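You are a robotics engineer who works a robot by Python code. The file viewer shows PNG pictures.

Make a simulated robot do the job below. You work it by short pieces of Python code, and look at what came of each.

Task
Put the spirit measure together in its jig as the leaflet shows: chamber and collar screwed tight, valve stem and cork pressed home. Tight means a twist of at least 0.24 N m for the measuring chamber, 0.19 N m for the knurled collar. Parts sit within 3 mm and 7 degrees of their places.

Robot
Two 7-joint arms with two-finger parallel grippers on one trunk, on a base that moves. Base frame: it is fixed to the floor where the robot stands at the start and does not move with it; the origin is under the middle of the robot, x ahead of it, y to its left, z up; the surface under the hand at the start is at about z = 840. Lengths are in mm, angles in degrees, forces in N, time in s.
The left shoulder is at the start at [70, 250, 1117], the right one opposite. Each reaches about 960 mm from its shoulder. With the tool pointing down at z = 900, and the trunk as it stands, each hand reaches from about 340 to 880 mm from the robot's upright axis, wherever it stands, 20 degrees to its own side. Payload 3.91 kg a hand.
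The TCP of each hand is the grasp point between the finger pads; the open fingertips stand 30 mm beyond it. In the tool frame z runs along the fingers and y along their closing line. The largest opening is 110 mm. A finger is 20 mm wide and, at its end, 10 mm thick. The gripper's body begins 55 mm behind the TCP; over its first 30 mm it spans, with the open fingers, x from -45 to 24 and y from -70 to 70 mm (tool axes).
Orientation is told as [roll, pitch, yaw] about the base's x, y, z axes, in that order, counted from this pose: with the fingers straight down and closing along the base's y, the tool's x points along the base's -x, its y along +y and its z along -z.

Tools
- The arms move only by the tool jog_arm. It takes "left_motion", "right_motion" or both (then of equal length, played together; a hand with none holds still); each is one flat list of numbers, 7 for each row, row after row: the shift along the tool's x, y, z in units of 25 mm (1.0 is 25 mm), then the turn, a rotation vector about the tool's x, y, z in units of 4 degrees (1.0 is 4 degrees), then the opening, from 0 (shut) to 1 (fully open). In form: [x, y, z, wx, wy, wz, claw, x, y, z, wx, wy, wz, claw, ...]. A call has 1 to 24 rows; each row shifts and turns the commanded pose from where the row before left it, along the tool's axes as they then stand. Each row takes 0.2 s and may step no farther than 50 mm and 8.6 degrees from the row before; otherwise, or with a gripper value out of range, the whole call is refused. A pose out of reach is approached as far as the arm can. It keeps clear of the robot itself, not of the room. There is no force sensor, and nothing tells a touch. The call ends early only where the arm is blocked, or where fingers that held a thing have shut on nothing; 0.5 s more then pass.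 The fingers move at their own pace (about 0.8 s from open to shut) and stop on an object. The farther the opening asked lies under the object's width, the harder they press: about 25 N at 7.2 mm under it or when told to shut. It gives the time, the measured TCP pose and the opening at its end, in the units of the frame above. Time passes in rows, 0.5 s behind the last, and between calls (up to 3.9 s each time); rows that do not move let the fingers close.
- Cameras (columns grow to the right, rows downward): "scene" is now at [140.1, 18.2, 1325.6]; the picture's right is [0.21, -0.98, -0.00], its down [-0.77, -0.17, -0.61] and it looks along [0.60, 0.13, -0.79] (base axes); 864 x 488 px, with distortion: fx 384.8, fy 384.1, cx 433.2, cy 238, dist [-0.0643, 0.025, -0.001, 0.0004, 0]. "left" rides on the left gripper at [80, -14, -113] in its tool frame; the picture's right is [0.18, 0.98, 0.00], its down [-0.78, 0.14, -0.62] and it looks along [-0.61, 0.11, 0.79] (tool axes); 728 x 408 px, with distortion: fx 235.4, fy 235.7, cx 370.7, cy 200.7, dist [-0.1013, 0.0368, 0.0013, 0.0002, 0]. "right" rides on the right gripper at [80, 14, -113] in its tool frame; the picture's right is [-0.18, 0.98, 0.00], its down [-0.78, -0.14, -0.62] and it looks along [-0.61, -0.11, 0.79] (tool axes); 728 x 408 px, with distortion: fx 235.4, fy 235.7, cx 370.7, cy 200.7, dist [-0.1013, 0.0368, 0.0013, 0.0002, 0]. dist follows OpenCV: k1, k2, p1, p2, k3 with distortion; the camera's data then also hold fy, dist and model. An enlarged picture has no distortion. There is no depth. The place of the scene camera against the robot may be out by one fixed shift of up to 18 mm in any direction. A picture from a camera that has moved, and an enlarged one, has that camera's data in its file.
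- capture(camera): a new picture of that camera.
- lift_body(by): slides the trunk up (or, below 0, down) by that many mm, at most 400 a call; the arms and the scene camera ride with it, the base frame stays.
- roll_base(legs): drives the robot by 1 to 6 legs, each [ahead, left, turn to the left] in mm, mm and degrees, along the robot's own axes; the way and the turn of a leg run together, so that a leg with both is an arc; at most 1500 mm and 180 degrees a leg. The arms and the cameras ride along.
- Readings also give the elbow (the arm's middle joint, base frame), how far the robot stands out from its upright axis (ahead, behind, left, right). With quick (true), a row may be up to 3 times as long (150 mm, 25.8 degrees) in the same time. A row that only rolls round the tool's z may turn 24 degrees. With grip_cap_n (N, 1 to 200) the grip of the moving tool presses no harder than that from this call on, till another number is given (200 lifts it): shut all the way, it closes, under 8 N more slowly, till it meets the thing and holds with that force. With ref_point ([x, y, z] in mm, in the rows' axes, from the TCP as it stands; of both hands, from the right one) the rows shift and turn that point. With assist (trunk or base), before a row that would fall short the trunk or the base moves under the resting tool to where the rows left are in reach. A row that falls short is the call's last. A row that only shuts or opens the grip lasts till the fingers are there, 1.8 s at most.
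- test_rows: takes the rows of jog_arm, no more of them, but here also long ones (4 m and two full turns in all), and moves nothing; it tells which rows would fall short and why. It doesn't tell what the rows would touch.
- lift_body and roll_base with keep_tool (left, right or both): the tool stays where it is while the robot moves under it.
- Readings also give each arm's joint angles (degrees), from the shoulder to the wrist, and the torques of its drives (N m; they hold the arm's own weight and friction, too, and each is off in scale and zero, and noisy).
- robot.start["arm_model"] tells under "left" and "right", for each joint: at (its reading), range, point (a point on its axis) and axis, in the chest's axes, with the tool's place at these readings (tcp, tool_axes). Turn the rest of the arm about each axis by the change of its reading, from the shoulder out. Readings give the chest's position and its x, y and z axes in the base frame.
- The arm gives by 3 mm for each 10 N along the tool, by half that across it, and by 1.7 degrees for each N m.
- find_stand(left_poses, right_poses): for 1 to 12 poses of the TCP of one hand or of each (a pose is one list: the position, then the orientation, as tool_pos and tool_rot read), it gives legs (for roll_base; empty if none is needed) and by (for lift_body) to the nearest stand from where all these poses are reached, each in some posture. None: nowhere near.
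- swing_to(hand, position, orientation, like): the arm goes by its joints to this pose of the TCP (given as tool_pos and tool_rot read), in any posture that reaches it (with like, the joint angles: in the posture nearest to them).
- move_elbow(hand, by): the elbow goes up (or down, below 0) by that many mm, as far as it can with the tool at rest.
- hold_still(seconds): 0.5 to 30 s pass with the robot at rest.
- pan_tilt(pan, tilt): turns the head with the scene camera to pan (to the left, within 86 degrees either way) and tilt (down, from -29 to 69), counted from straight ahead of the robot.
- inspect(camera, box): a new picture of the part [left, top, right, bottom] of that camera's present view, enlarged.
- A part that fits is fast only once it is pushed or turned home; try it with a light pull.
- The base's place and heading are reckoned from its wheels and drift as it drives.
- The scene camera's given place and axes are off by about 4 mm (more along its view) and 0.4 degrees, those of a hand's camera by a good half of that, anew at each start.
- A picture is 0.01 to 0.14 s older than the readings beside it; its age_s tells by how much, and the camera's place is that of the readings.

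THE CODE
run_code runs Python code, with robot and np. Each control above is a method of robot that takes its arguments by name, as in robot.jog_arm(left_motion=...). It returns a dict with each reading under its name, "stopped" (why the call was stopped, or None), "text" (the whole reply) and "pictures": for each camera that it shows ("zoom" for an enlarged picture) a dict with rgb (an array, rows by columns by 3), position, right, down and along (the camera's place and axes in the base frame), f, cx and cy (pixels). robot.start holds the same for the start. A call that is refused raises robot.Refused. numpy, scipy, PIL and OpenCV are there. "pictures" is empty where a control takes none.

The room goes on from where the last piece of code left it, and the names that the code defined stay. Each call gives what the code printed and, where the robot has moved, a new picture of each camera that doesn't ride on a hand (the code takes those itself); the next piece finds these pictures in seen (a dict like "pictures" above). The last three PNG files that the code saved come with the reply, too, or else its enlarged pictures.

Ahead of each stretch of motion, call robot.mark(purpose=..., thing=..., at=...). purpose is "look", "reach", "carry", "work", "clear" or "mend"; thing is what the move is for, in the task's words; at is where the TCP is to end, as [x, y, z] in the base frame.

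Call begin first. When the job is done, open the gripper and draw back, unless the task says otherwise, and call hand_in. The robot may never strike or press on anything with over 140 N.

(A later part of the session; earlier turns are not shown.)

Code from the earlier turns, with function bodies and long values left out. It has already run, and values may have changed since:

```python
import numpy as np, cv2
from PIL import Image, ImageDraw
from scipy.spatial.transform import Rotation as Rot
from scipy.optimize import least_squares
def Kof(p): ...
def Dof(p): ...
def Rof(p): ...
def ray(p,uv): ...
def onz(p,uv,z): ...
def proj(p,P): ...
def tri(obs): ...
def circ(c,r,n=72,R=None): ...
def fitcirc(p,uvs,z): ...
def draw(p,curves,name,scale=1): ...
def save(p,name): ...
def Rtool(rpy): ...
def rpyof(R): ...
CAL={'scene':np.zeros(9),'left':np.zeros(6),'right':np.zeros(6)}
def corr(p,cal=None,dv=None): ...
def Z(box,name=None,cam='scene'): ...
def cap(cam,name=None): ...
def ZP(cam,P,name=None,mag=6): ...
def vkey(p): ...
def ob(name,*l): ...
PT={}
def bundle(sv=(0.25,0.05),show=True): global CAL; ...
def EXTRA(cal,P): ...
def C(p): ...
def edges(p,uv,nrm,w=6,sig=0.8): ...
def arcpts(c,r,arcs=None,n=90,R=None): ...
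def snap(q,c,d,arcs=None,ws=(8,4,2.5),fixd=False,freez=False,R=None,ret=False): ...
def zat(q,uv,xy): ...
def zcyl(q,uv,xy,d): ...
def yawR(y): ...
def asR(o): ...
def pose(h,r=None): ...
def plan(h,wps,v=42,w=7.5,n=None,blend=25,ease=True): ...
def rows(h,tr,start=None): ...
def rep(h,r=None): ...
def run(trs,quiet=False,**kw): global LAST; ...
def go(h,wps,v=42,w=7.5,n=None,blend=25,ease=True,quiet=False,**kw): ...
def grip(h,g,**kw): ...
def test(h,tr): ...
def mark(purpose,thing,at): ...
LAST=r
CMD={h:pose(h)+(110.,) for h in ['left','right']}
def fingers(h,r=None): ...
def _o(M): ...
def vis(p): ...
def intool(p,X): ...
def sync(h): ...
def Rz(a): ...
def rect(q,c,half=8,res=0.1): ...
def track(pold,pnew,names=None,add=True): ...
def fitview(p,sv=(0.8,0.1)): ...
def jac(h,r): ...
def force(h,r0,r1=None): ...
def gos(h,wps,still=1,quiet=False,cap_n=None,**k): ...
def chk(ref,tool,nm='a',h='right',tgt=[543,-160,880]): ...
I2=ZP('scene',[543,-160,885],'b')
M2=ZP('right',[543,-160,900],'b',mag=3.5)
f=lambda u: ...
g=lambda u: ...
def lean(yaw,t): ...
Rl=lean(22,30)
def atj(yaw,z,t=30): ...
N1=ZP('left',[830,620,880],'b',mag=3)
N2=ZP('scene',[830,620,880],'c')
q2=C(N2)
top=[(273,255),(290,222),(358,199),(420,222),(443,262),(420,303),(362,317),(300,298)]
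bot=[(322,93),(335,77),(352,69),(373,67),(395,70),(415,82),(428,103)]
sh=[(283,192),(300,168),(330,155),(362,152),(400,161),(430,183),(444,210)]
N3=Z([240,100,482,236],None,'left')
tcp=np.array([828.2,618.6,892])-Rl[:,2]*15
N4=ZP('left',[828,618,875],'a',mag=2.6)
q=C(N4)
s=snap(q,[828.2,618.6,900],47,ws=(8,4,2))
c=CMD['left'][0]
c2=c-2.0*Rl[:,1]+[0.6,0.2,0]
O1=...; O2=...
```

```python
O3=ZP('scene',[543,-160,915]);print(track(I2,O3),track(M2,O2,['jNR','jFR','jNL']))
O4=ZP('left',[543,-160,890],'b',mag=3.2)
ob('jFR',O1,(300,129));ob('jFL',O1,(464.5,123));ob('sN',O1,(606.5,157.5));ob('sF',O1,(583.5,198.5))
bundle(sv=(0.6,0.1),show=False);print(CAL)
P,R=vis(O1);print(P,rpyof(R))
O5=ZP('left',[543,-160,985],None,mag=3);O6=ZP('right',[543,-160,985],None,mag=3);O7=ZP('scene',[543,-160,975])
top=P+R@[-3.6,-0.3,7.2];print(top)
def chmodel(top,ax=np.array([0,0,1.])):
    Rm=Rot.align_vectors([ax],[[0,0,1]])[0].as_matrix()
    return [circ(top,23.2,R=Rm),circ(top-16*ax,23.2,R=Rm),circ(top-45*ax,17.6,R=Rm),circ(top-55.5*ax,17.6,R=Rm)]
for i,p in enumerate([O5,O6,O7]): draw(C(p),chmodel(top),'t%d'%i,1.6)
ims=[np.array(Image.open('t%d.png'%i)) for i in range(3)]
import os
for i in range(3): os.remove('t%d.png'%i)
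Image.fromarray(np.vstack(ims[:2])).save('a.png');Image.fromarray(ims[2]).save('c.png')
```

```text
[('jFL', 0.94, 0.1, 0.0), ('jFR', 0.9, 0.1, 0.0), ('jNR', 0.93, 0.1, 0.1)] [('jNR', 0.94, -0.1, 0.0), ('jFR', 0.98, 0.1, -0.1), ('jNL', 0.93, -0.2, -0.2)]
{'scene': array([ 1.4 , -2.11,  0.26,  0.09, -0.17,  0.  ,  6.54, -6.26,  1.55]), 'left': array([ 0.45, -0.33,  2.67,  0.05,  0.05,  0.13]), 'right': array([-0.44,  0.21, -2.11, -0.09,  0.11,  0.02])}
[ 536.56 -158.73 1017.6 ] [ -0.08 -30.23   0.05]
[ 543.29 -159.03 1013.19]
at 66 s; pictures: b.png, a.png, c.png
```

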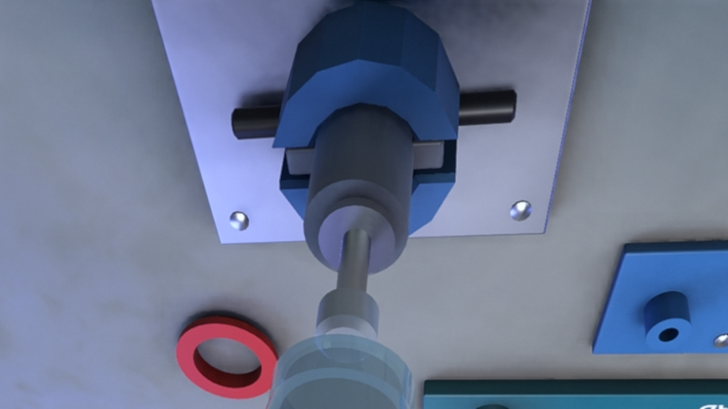

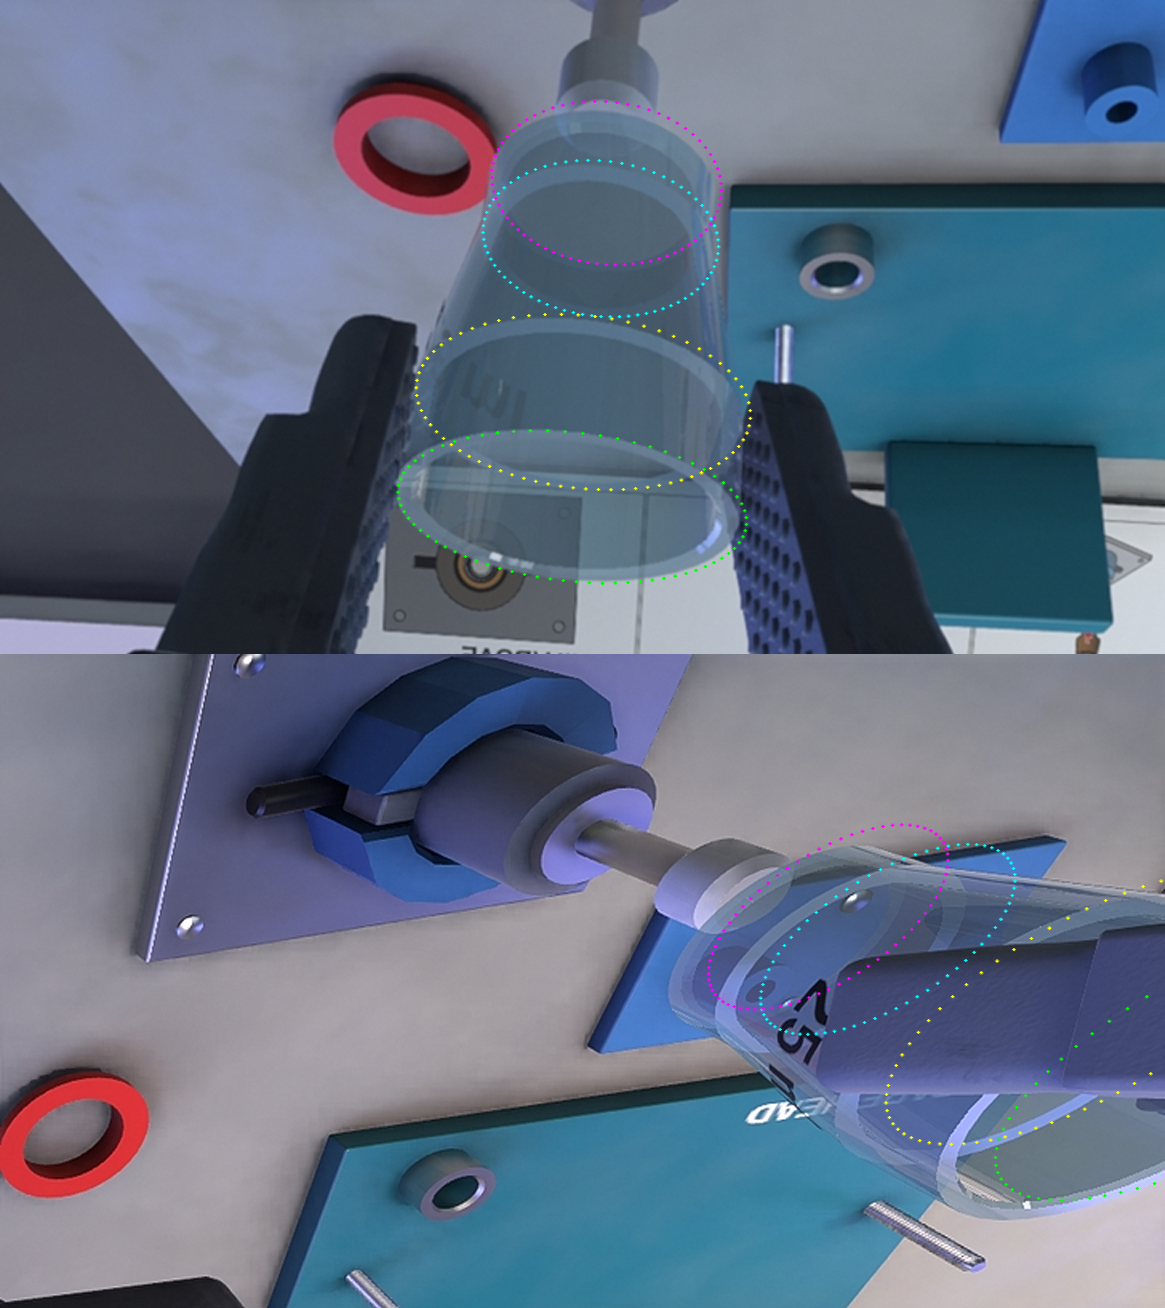

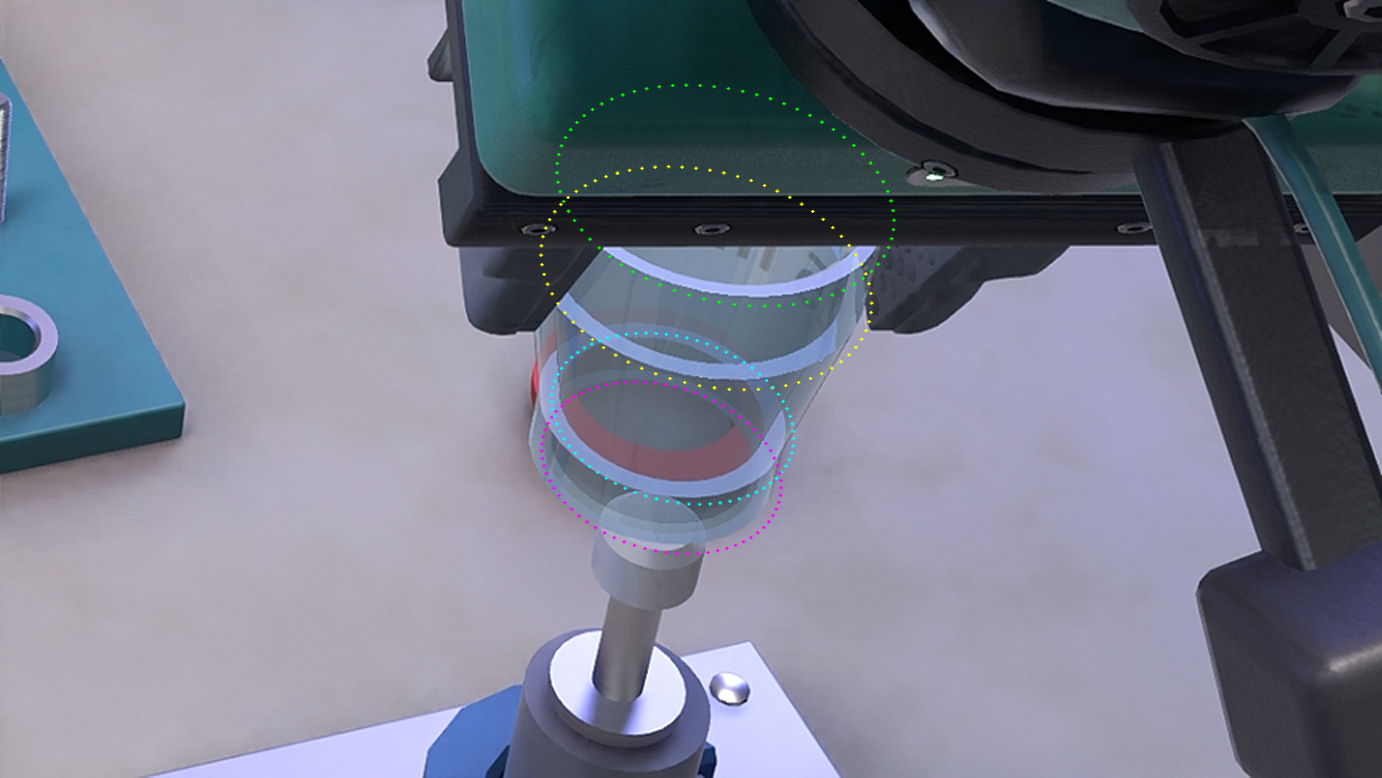

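```python
lib8=r'''
def multifit(views,x0,rings,free,ws=(8,5,3,2),prior=None,name=None,scale=1.5):
    """x: dict with x,y,z,tx,ty and dims. rings(x)->{name:(dz,d)}. views: [(q,{ring:arcs})]"""
    x=dict(x0)
    def pts(x,rn,arcs):
        Rm=Rot.from_rotvec(np.radians([x['tx'],x['ty'],0])).as_matrix();dz,d=rings(x)[rn]
        return arcpts(np.array([x['x'],x['y'],x['z']])+Rm[:,2]*dz,d/2,arcs,R=Rm)
    for w in ws:
        D=[]
        for q,rs in views:
            for rn,arcs in rs.items():
                P,T=pts(x,rn,arcs);uv=proj(q,P);t=proj(q,P+.01*T)-uv;t/=np.linalg.norm(t,axis=1)[:,None];n=np.c_[t[:,1],-t[:,0]]
                e,g=edges(q,uv,n,w);D.append((q,rn,arcs,e,n,g>0.8))
        def f(v):
            y=dict(x);y.update(zip(free,v))
            r=[((proj(q,pts(y,rn,arcs)[0])-e)*n).sum(1)[ok] for q,rn,arcs,e,n,ok in D]
            if prior: r.append(np.array([(y[k]-x0[k])/s for k,s in prior.items()]))
            return np.concatenate(r)
        s=least_squares(f,[x[k] for k in free],loss='cauchy',f_scale=max(.6,w/4));x.update(zip(free,s.x))
    i=0;inf=[]
    for q,rn,arcs,e,n,ok in D:
        r=s.fun[i:i+ok.sum()];i+=ok.sum();inf.append('%s:%s %.2f'%(q['cam'][0],rn,(np.abs(r)<1).sum()/len(ok)))
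    print({k:round(float(v),2) for k,v in x.items()});print('  ',', '.join(inf))
    if name:
        ims=[]
        for q,rs in views:
            draw(q,[pts(x,rn,a)[0] for rn,a in rs.items()],'/tmp/t',scale*728/q['rgb'].shape[1]);ims.append(np.array(Image.open('/tmp/t.png')))
        wmin=min(i.shape[1] for i in ims);Image.fromarray(np.vstack([i[:,:wmin] for i in ims])).save(name+'.png')
    return x
def axpt(x,dz): return np.array([x['x'],x['y'],x['z']])+Rot.from_rotvec(np.radians([x['tx'],x['ty'],0])).as_matrix()[:,2]*dz
def chr_(x): return dict(Ao=(0,x['D']),Ai=(0,x['Di']),Bo=(-x['h1'],x['D']),Bi=(-x['h1'],x['Di']),Co=(-x['h2'],x['d']),Ci=(-x['h2'],x['di']),Do=(-x['h3'],x['d']))
'''
exec(lib8)
ob('jFR',O4,(239,220));ob('jFL',O4,(521,210));bundle(sv=(0.6,0.1),show=False)
q5,q6,q7=C(O5),C(O6),C(O7)
s=1.6
cC=tri([(q5,np.array([599,239])/s),(q6,np.array([843,(958-654)])/s),(q7,np.array([661,408])/s)]);print(cC)
x0=dict(x=cC[0][0],y=cC[0][1],z=cC[0][2]+46,tx=0,ty=0,D=48,Di=42.5,h1=16,h2=46,h3=57,d=36,di=30)
V=[(q5,dict(Ao=[(110,250),(-70,70)],Ai=None,Bo=[(110,250)],Bi=[(110,250)],Co=[(110,250)],Ci=[(110,250)],Do=[(110,250)])),
   (q6,dict(Ao=[(-40,40)],Ai=[(-40,40)],Co=[(200,360)],Ci=[(200,360)],Do=[(200,360)])),
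   (q7,dict(Ao=[(125,200)],Ai=[(130,195)],Bo=[(110,210)],Bi=[(110,210)],Co=[(80,240)],Ci=[(80,240)],Do=[(80,240)]))]
xc=multifit(V,x0,chr_,['x','y','z','tx','ty'],ws=(5,4,3))
xc=multifit(V,xc,chr_,list(x0),ws=(4,3,2,2),name='a')
print('bottom',axpt(xc,-xc['h3']))
```

```text
(array([ 547.46, -158.9 ,  964.58]), array([0.74, 0.08, 0.7 ]))
{'x': 548.73, 'y': -159.32, 'z': 1010.57, 'tx': 0.12, 'ty': 0.06, 'D': 48.0, 'Di': 42.5, 'h1': 16.0, 'h2': 46.0, 'h3': 57.0, 'd': 36.0, 'di': 30.0}
   l:Ao 0.99, l:Ai 0.23, l:Bo 0.91, l:Bi 0.17, l:Co 0.89, l:Ci 1.00, l:Do 0.09, r:Ao 1.00, r:Ai 0.60, r:Co 0.93, r:Ci 0.90, r:Do 0.17, s:Ao 1.00, s:Ai 0.00, s:Bo 0.96, s:Bi 0.76, s:Co 0.90, s:Ci 1.00, s:Do 0.38
{'x': 548.68, 'y': -159.29, 'z': 1010.45, 'tx': 0.09, 'ty': -0.01, 'D': 47.71, 'Di': 41.52, 'h1': 15.94, 'h2': 45.95, 'h3': 55.96, 'd': 36.26, 'di': 29.92}
   l:Ao 0.99, l:Ai 0.41, l:Bo 0.91, l:Bi 1.00, l:Co 0.97, l:Ci 1.00, l:Do 0.94, r:Ao 0.90, r:Ai 0.30, r:Co 0.97, r:Ci 0.95, r:Do 1.00, s:Ao 1.00, s:Ai 0.00, s:Bo 0.96, s:Bi 1.00, s:Co 0.97, s:Ci 1.00, s:Do 1.00
bottom [ 548.69 -159.2   954.49]
at 66 s; pictures: t.png, a.png
```

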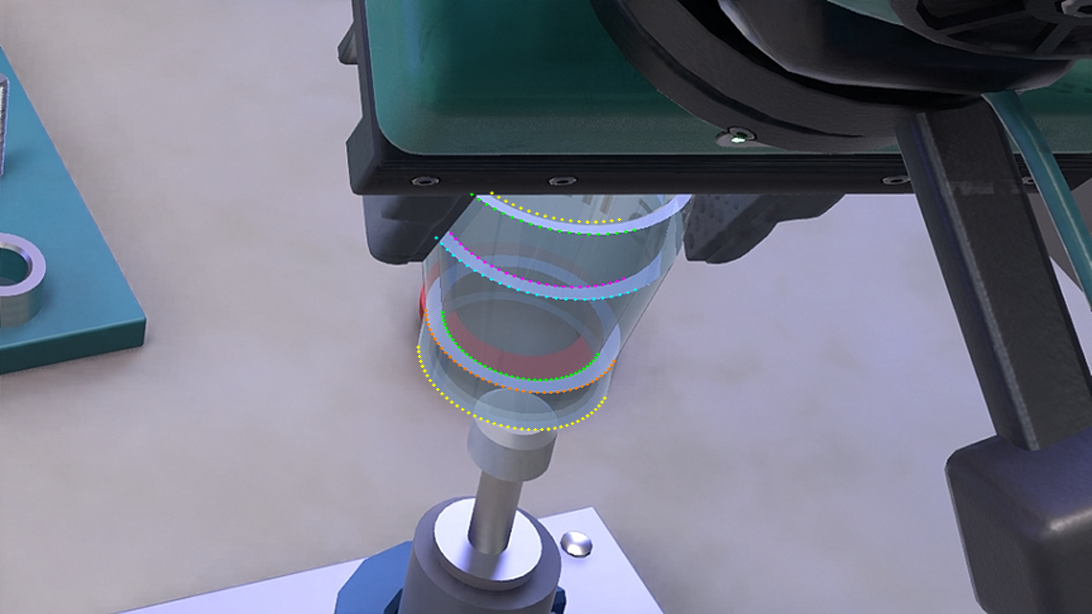

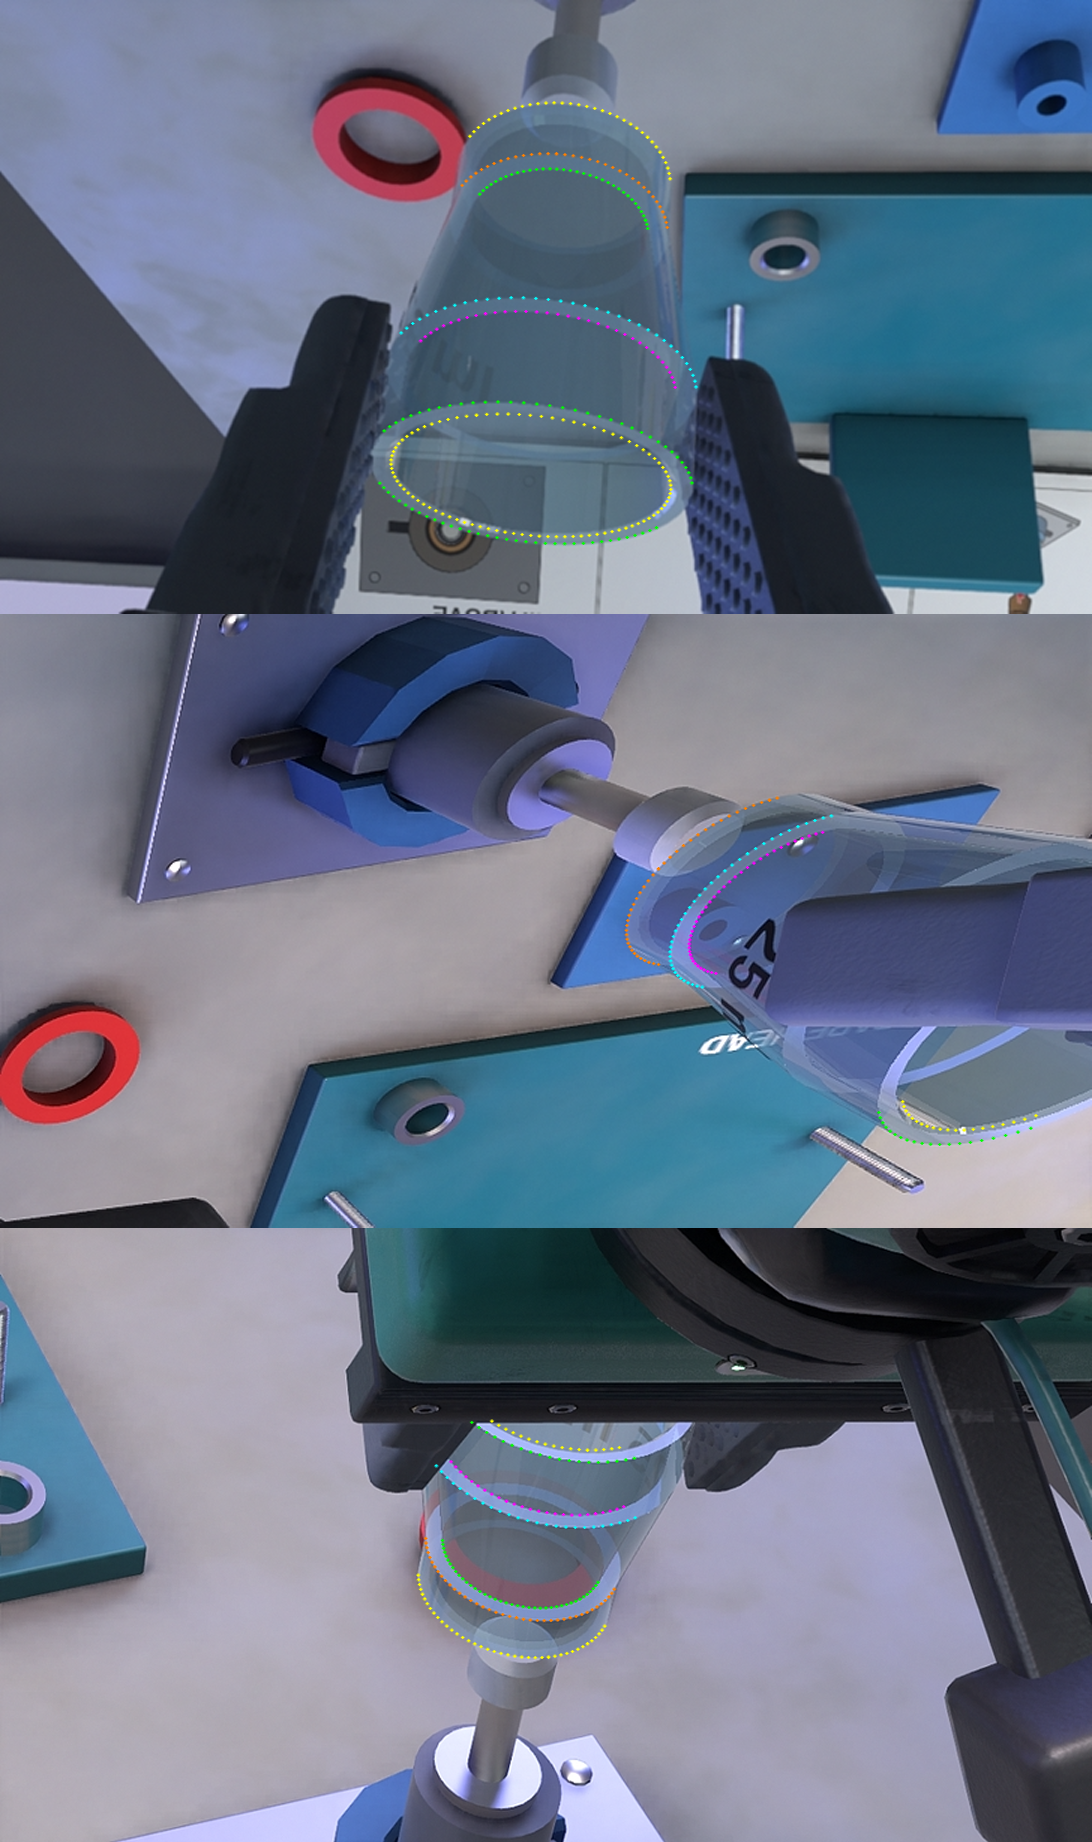

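```python
def bdr(x): return dict(T=(0,29),S=(3,21))
xb=multifit([(C(O4),dict(T=[(60,300)],S=[(60,300)])),(q6,dict(T=[(170,380)],S=[(150,400)])),(C(O3),dict(T=[(60,280)],S=[(30,300)]))],dict(x=543.2,y=-159.8,z=906.2,tx=0,ty=0),bdr,['x','y','z'],ws=(4,3,2))
BODY=axpt(xb,0);print(PT['st2'])
CB=intool(O5,axpt(xc,-56));print(CB)
e=BODY-axpt(xc,-56);print(e)
c=CMD['left'][0]
gos('left',[(c+[e[0],e[1],-9],None,None),(c+[e[0],e[1],e[2]+3.5],None,None)],v=11,blend=5,still=2)
def chfit(name=None,guess=None):
    global xc
    a=ZP('left',[543,-160,900],None,mag=2.6);b=ZP('right',[543,-160,900],None,mag=3);s=ZP('scene',[543,-160,905])
    n=[len(track(O4,a)),len(track(M2,b)),len(track(I2,s))]
    for k,p in zip(n,(a,b,s)):
        if k: fitview(p)
    P,R=vis(a);t=P+R@CB;print('tracked',n,'by hand cam',t)
    x=dict(xc);x.update(x=t[0],y=t[1],z=t[2]+56,tx=0,ty=0)
    y=rpyof(R)[2]
    V=[(C(a),{k:[(110+y,250+y)] for k in ['Bo','Bi','Co','Ci','Do']}),
       (C(b),dict(Co=[(200,360)],Ci=[(200,360)],Do=[(200,360)])),
       (C(s),dict(Bo=[(110,210)],Bi=[(110,210)],Co=[(80,240)],Ci=[(80,240)],Do=[(80,240)]))]
    x=multifit(V,x,chr_,['x','y','z','tx','ty'],ws=(4,3,2),name=name);print('bottom',axpt(x,-56),'body',BODY)
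    return x
x1=chfit('a')
```

```text
{'x': 543.64, 'y': -160.29, 'z': 905.21, 'tx': 0.0, 'ty': 0.0}
   l:T 0.40, l:S 0.97, r:T 0.89, r:S 1.00, s:T 0.42, s:S 1.00
[ 543.34 -159.86  944.91]
[21.3  -0.41 60.69]
[ -5.06  -1.09 -49.24]
left t 68.1 pos [ 530.6 -160.6  972.3] rot [ -0.2 -30.2   0.3] gap 46.7 | meas-cmd [-0.04  0.49  1.05] [-0.17 -0.2   0.2 ] stopped None
    q [ 93.3  -2.7 -89.9  96.1  63.2 -93.9  98. ] tau [27.53  2.11 15.45 -2.25 -0.56 -0.13  0.  ] chest [   3.5   -2.3 1117.9]
tracked [2, 3, 2] by hand cam [ 543.77 -160.56  910.5 ]
{'x': 544.1, 'y': -160.64, 'z': 966.21, 'tx': 0.24, 'ty': -0.09, 'D': 47.71, 'Di': 41.52, 'h1': 15.94, 'h2': 45.95, 'h3': 55.96, 'd': 36.26, 'di': 29.92}
   l:Bo 0.89, l:Bi 1.00, l:Co 0.91, l:Ci 1.00, l:Do 0.91, r:Co 0.93, r:Ci 0.95, r:Do 1.00, s:Bo 0.96, s:Bi 1.00, s:Co 0.95, s:Ci 1.00, s:Do 0.97
bottom [ 544.19 -160.4   910.21] body [ 543.64 -160.29  905.21]
at 68 s; pictures: scene, t.png, a.png
```

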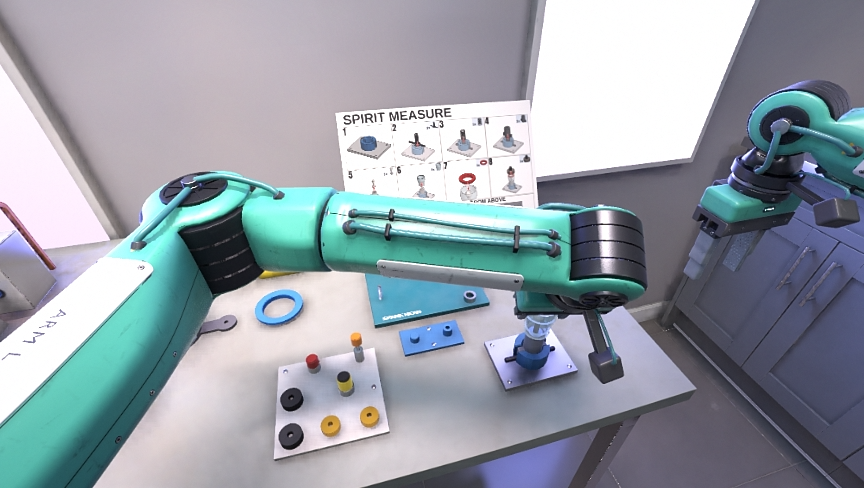

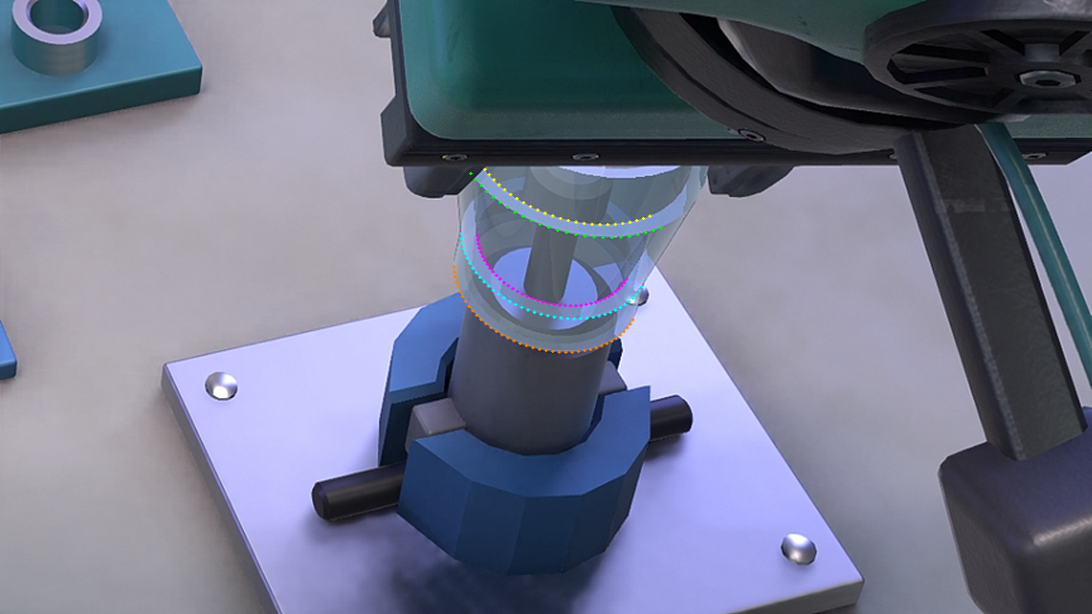

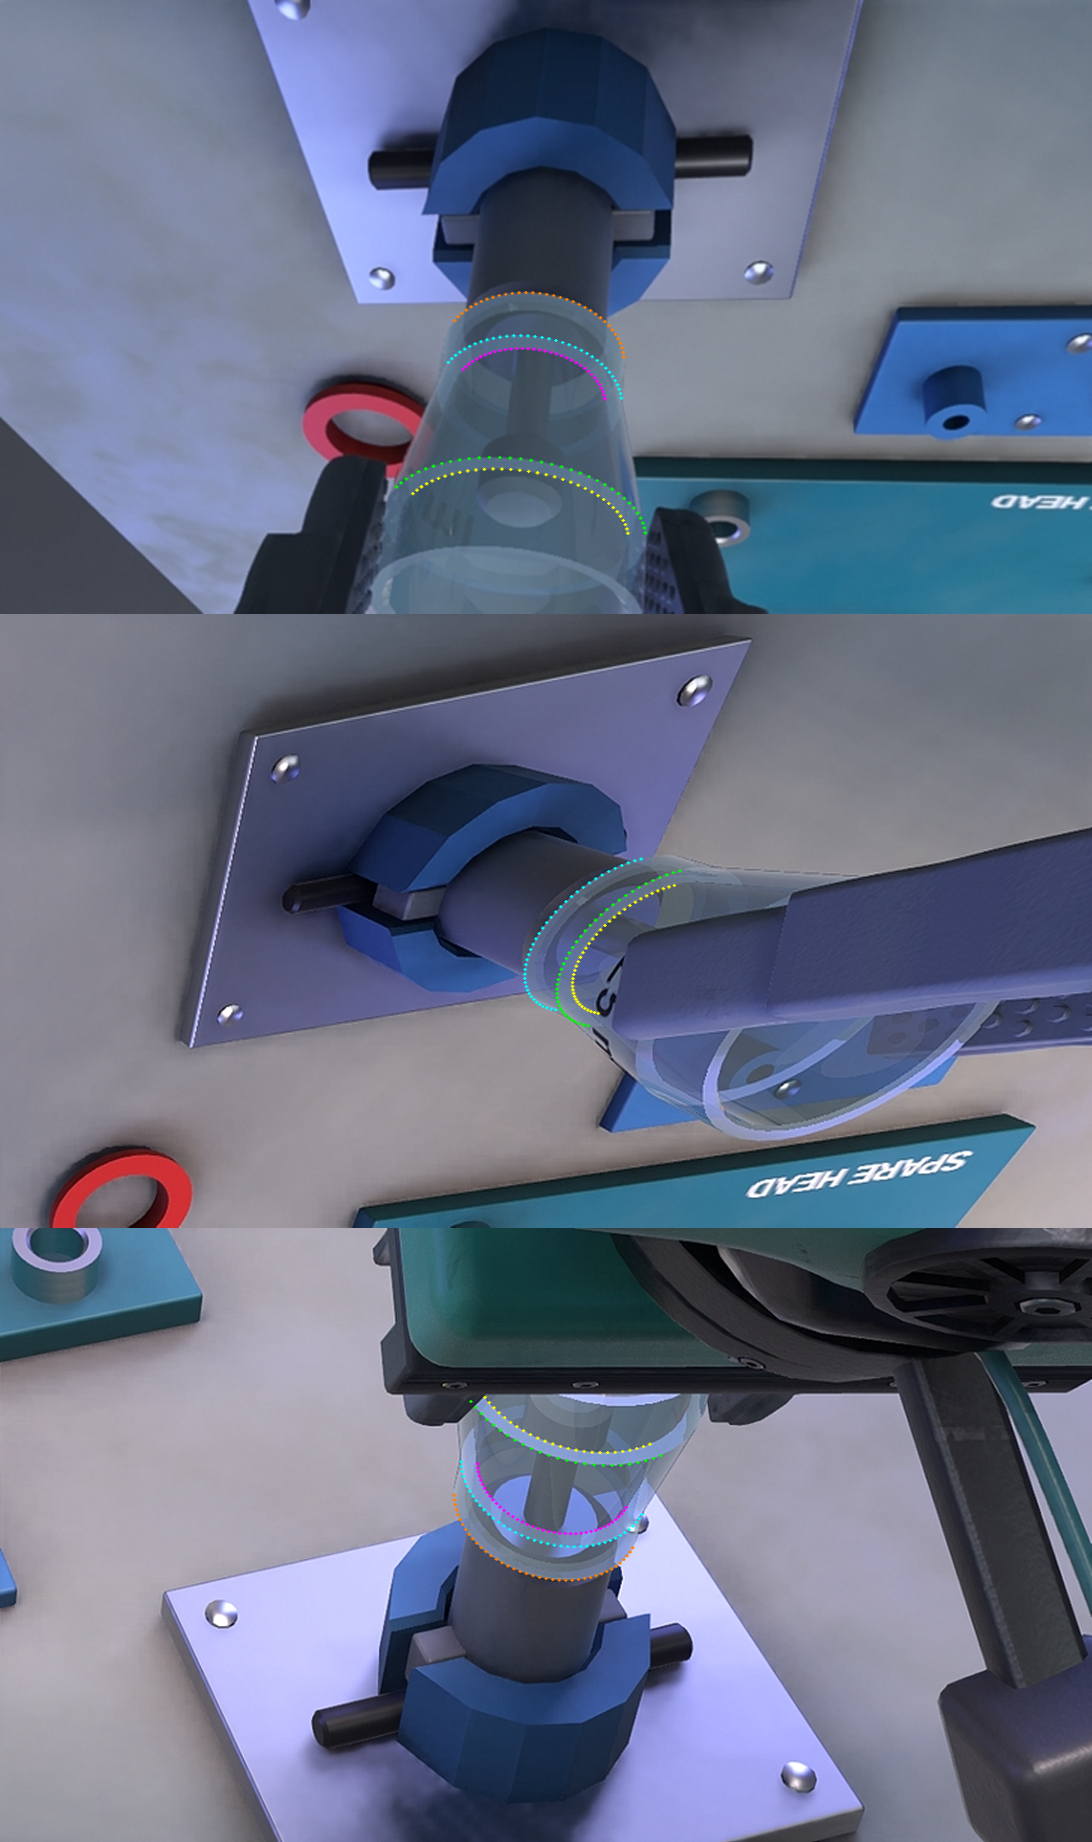

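```python
exec(lib8.replace("'/tmp/t',scale*728/q['rgb'].shape[1]);ims.append(np.array(Image.open('/tmp/t.png')))","'/tmp/t',scale*728/q['rgb'].shape[1]);ims.append(np.array(Image.open('/tmp/t.png')));os.remove('/tmp/t.png')").replace('scale=1.5','scale=1.1'))
r0=LAST;c=CMD['left'][0]
gos('left',[(c+[-0.5,0.1,-3],None,None),(c+[-0.5,0.1,-9],None,None)],v=3,blend=1,still=0)
F=force('left',r0);print(F);x1=chfit()
if F[2]>-3:
    gos('left',[(c+[-0.5,0.1,-12],None,None)],v=3,still=0)
    F=force('left',r0);print(F);x1=chfit()
x1=chfit('a')
```

```text
left t 69.6 pos [ 530.4 -160.4  965. ] rot [ -0.1 -30.2   0.2] gap 46.7 | meas-cmd [0.26 0.59 2.75] [-0.09 -0.2   0.15] stopped None
    q [ 92.7  -2.8 -90.5  96.3  62.5 -93.6  98.4] tau [27.54  2.54 15.84 -1.97 -0.56 -0.31  0.17] chest [   3.6   -2.3 1117.9]
[-0.58  0.96  1.09]
tracked [2, 3, 2] by hand cam [ 543.1  -160.45  902.05]
{'x': 543.17, 'y': -160.47, 'z': 957.92, 'tx': 0.07, 'ty': 0.04, 'D': 47.71, 'Di': 41.52, 'h1': 15.94, 'h2': 45.95, 'h3': 55.96, 'd': 36.26, 'di': 29.92}
   l:Bo 0.91, l:Bi 1.00, l:Co 0.91, l:Ci 1.00, l:Do 1.00, r:Co 0.95, r:Ci 0.95, r:Do 1.00, s:Bo 1.00, s:Bi 1.00, s:Co 0.93, s:Ci 1.00, s:Do 0.97
bottom [ 543.13 -160.4   901.92] body [ 543.64 -160.29  905.21]
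left t 70.1 pos [ 529.6 -159.8  962.3] rot [ -0.1 -30.5   0.3] gap 46.7 | meas-cmd [-0.54  1.19  3.05] [-0.09 -0.5   0.25] stopped None
    q [ 92.5  -2.8 -90.7  96.5  62.  -93.5  98.8] tau [26.51  1.86 13.96 -1.31  0.09 -0.12  0.14] chest [   3.6   -2.3 1118. ]
[-1.95  0.64 -3.15]
tracked [2, 3, 2] by hand cam [ 542.4  -160.55  900.23]
{'x': 542.69, 'y': -160.51, 'z': 955.73, 'tx': 0.14, 'ty': -0.46, 'D': 47.71, 'Di': 41.52, 'h1': 15.94, 'h2': 45.95, 'h3': 55.96, 'd': 36.26, 'di': 29.92}
   l:Bo 0.89, l:Bi 1.00, l:Co 0.86, l:Ci 1.00, l:Do 1.00, r:Co 0.95, r:Ci 0.97, r:Do 1.00, s:Bo 0.96, s:Bi 0.96, s:Co 0.93, s:Ci 1.00, s:Do 1.00
bottom [ 543.13 -160.38  899.73] body [ 543.64 -160.29  905.21]
tracked [2, 3, 2] by hand cam [ 542.5  -160.53  900.26]
{'x': 542.68, 'y': -160.49, 'z': 955.79, 'tx': 0.1, 'ty': -0.46, 'D': 47.71, 'Di': 41.52, 'h1': 15.94, 'h2': 45.95, 'h3': 55.96, 'd': 36.26, 'di': 29.92}
   l:Bo 0.89, l:Bi 1.00, l:Co 0.86, l:Ci 1.00, l:Do 0.97, r:Co 0.95, r:Ci 0.97, r:Do 1.00, s:Bo 0.96, s:Bi 0.92, s:Co 0.93, s:Ci 1.00, s:Do 0.97
bottom [ 543.14 -160.39  899.79] body [ 543.64 -160.29  905.21]
at 70 s; pictures: scene, a.png
```

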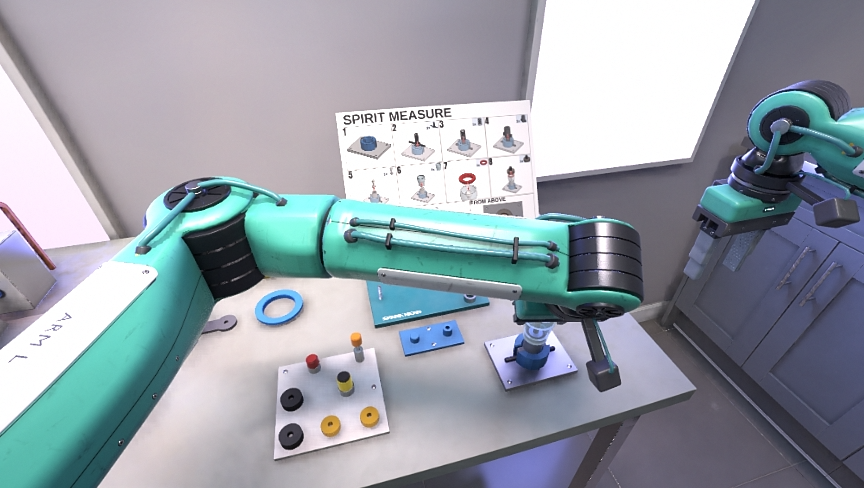

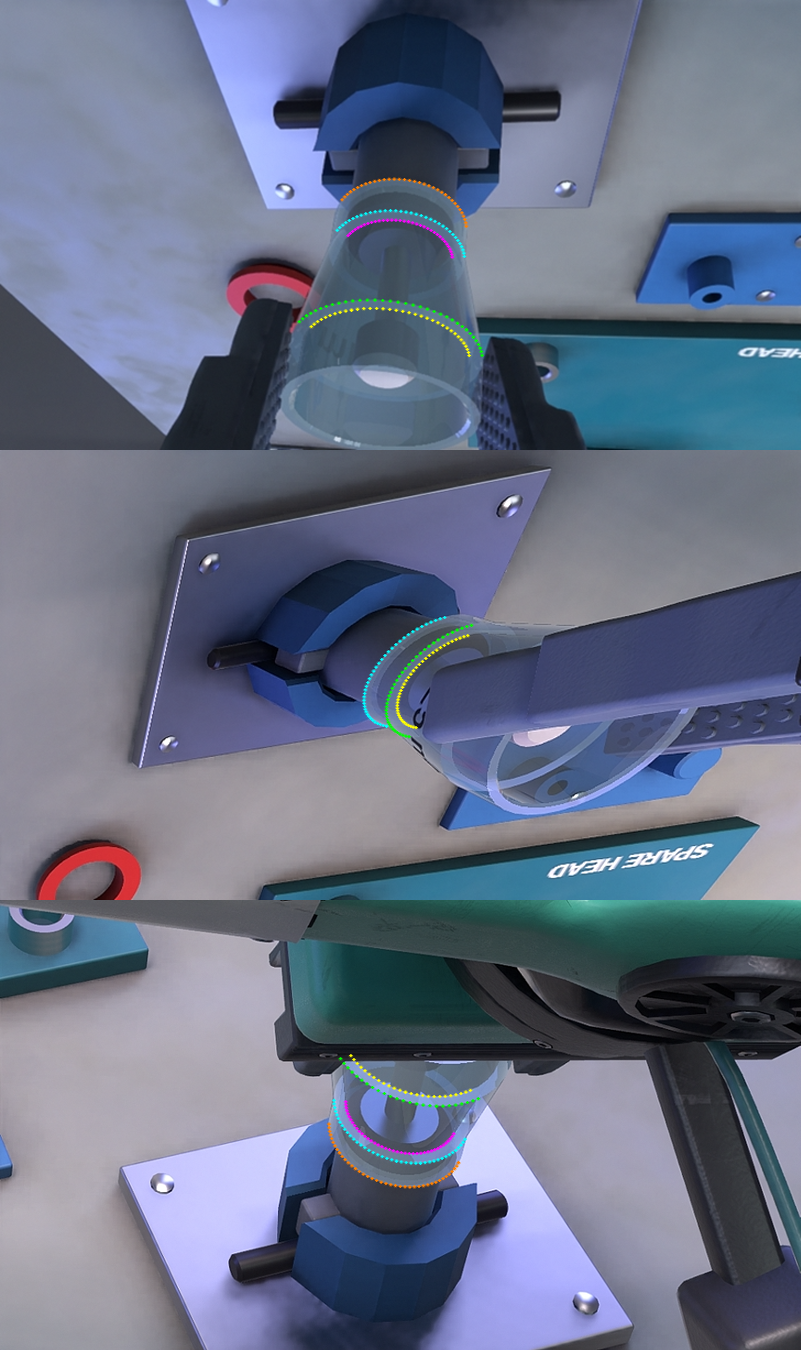

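```python
def twist(h,axis,ang,dz=0,step=7.5,shift=(0,0),ease=True):
    p,R,g=CMD[h];n=1
    def prof(n):
        k=np.arange(n)+.5; a=np.minimum(1,np.minimum(k,n-k)/1.5) if ease else np.ones(n); return a/a.sum()
    while prof(n).max()*abs(ang)>step: n+=1
    A=np.array([axis[0],axis[1],p[2]])
    return [(A+Rz(ang*s)@(p-A)+np.array([shift[0],shift[1],dz])*s,Rz(ang*s)@R,g) for s in np.cumsum(prof(n))]
c=CMD['left'][0];AX=c[:2]+[12.8,0]
tr=twist('left',AX,-50,-0.3)
mark('work','measuring chamber',twist('left',AX,-100,-0.7)[-1][0])
run({'left':tr})
def look3(name,tgt=[543,-160,925],lm=2.6,rm=3,cams=('left','right','scene')):
    ps=[ZP(c,tgt,None,mag={'left':lm,'right':rm,'scene':6}[c]) for c in cams]
    ims=[cv2.resize(p['rgb'],(864,486),interpolation=cv2.INTER_CUBIC) for p in ps]
    Image.fromarray(np.vstack(ims)).save(name+'.png');return ps
a,b,s=look3('a',[543,-160,905])
print(track(M2,b),fitview(b),track(I2,s),fitview(s))
x2=multifit([(C(b),dict(Co=[(200,330)],Ci=[(200,330)],Do=[(200,360)])),(C(s),dict(Co=[(80,240)],Ci=[(80,240)],Do=[(80,240)]))],x1,chr_,['x','y','z'],ws=(4,3,2));print(axpt(x2,-56))
print(force('left',r0))
```

```text
left t 72.4 pos [ 535.1 -149.2  962.8] rot [  0.3 -30.4 -50.2] gap 46.7 | meas-cmd [0.39 1.98 3.85] [-0.14 -0.46 -0.05] stopped None
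    q [ 90.8   9.5 -89.3 102.5  68.9 -69.1  46.9] tau [25.93  0.91 12.39 -1.84  0.31 -0.31  0.  ] chest [   3.4   -1.9 1117.6]
[('jNR', 0.99, 0.1, -0.1), ('jFR', 0.97, 0.1, 0.0), ('jNL', 0.88, -0.2, 0.0)] (array([-0.03,  0.02,  0.07, -0.  , -0.01, -0.01]), 0.69) [('jFL', 0.78, 0.1, -0.1), ('jNR', 0.98, 0.1, -0.1)] (array([-0.02,  0.04, -0.04,  0.01,  0.01,  0.  ]), 0.02)
{'x': 543.22, 'y': -160.63, 'z': 955.46, 'tx': 0.1, 'ty': -0.46, 'D': 47.71, 'Di': 41.52, 'h1': 15.94, 'h2': 45.95, 'h3': 55.96, 'd': 36.26, 'di': 29.92}
   r:Co 0.97, r:Ci 1.00, r:Do 1.00, s:Co 0.97, s:Ci 1.00, s:Do 0.97
[ 543.68 -160.53  899.46]
[-2.18 -0.48 -5.88]
at 72 s; pictures: scene, a.png
```

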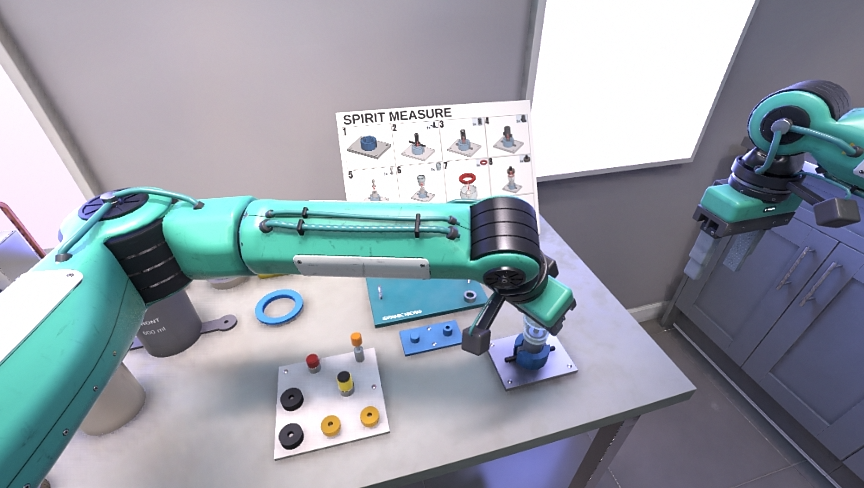

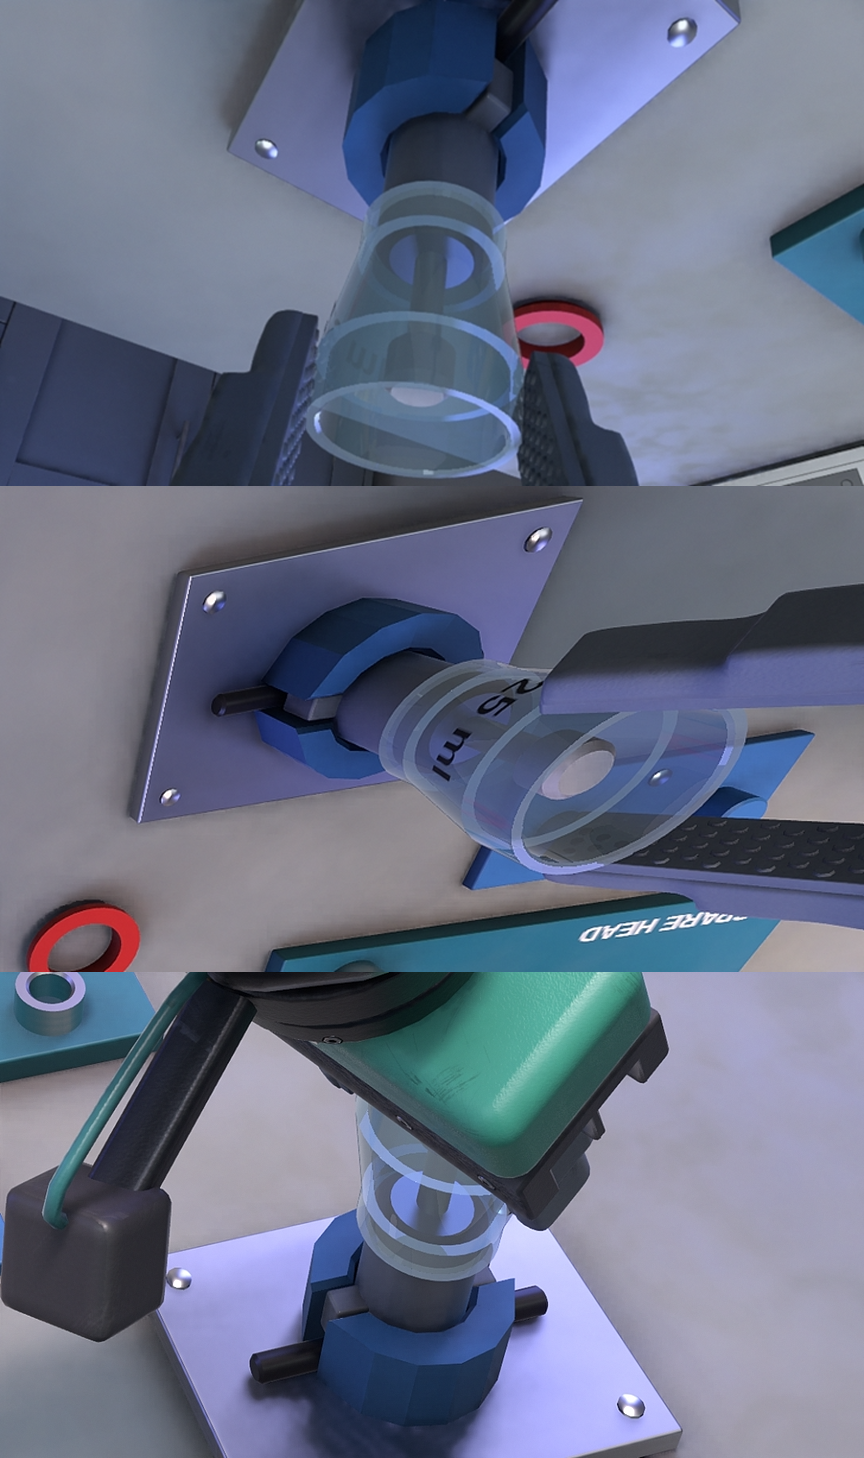

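```python
tr=twist('left',AX,-110,-0.6,step=8)
t=test('left',tr)
if 'every row' in t['text']:
    mark('work','measuring chamber',tr[-1][0])
    run({'left':tr})
    a,b,s=look3('a',[543,-160,915])
    print(track(M2,b),fitview(b),track(I2,s),fitview(s))
    x2=multifit([(C(b),dict(Co=[(200,330)],Ci=[(200,330)],Do=[(200,360)])),(C(s),dict(Bo=[(120,220)],Bi=[(120,220)],Co=[(80,240)],Ci=[(80,240)],Do=[(80,240)]))],dict(x2,z=x2['z']-.8,ty=0),chr_,['x','y','z','tx','ty'],ws=(4,3,2));print(axpt(x2,-56))
```

```text
16 rows: every row is in reach
left t 75.9 pos [ 556.7 -154.7  962.5] rot [   0.4  -29.7 -160. ] gap 46.7 | meas-cmd [1.73 1.91 4.15] [-0.22 -0.4   0.2 ] stopped None
    q [ 85.6  -3.5 -80.5  62.4 111.3 -97.6 -91. ] tau [29.77  0.39 12.68 -0.49  0.41 -0.32 -0.01] chest [   3.7   -2.3 1117.8]
[('jNR', 0.99, 0.1, 0.0), ('jFR', 0.96, 0.0, 0.1), ('jNL', 0.99, 0.1, -0.1)] (array([-0.07, -0.23,  0.31,  0.  , -0.  ,  0.01]), 1.01) [('jFL', 0.96, 0.1, 0.0), ('jNR', 0.97, 0.1, 0.1)] (array([-0.07,  0.01,  0.02, -0.  ,  0.01,  0.  ]), 0.14)
{'x': 540.9, 'y': -160.46, 'z': 955.16, 'tx': -0.02, 'ty': -1.46, 'D': 47.71, 'Di': 41.52, 'h1': 15.94, 'h2': 45.95, 'h3': 55.96, 'd': 36.26, 'di': 29.92}
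   r:Co 0.97, r:Ci 1.00, r:Do 1.00, s:Bo 0.92, s:Bi 0.92, s:Co 0.95, s:Ci 1.00, s:Do 0.97
[ 542.32 -160.48  899.18]
at 76 s; pictures: scene, a.png
```

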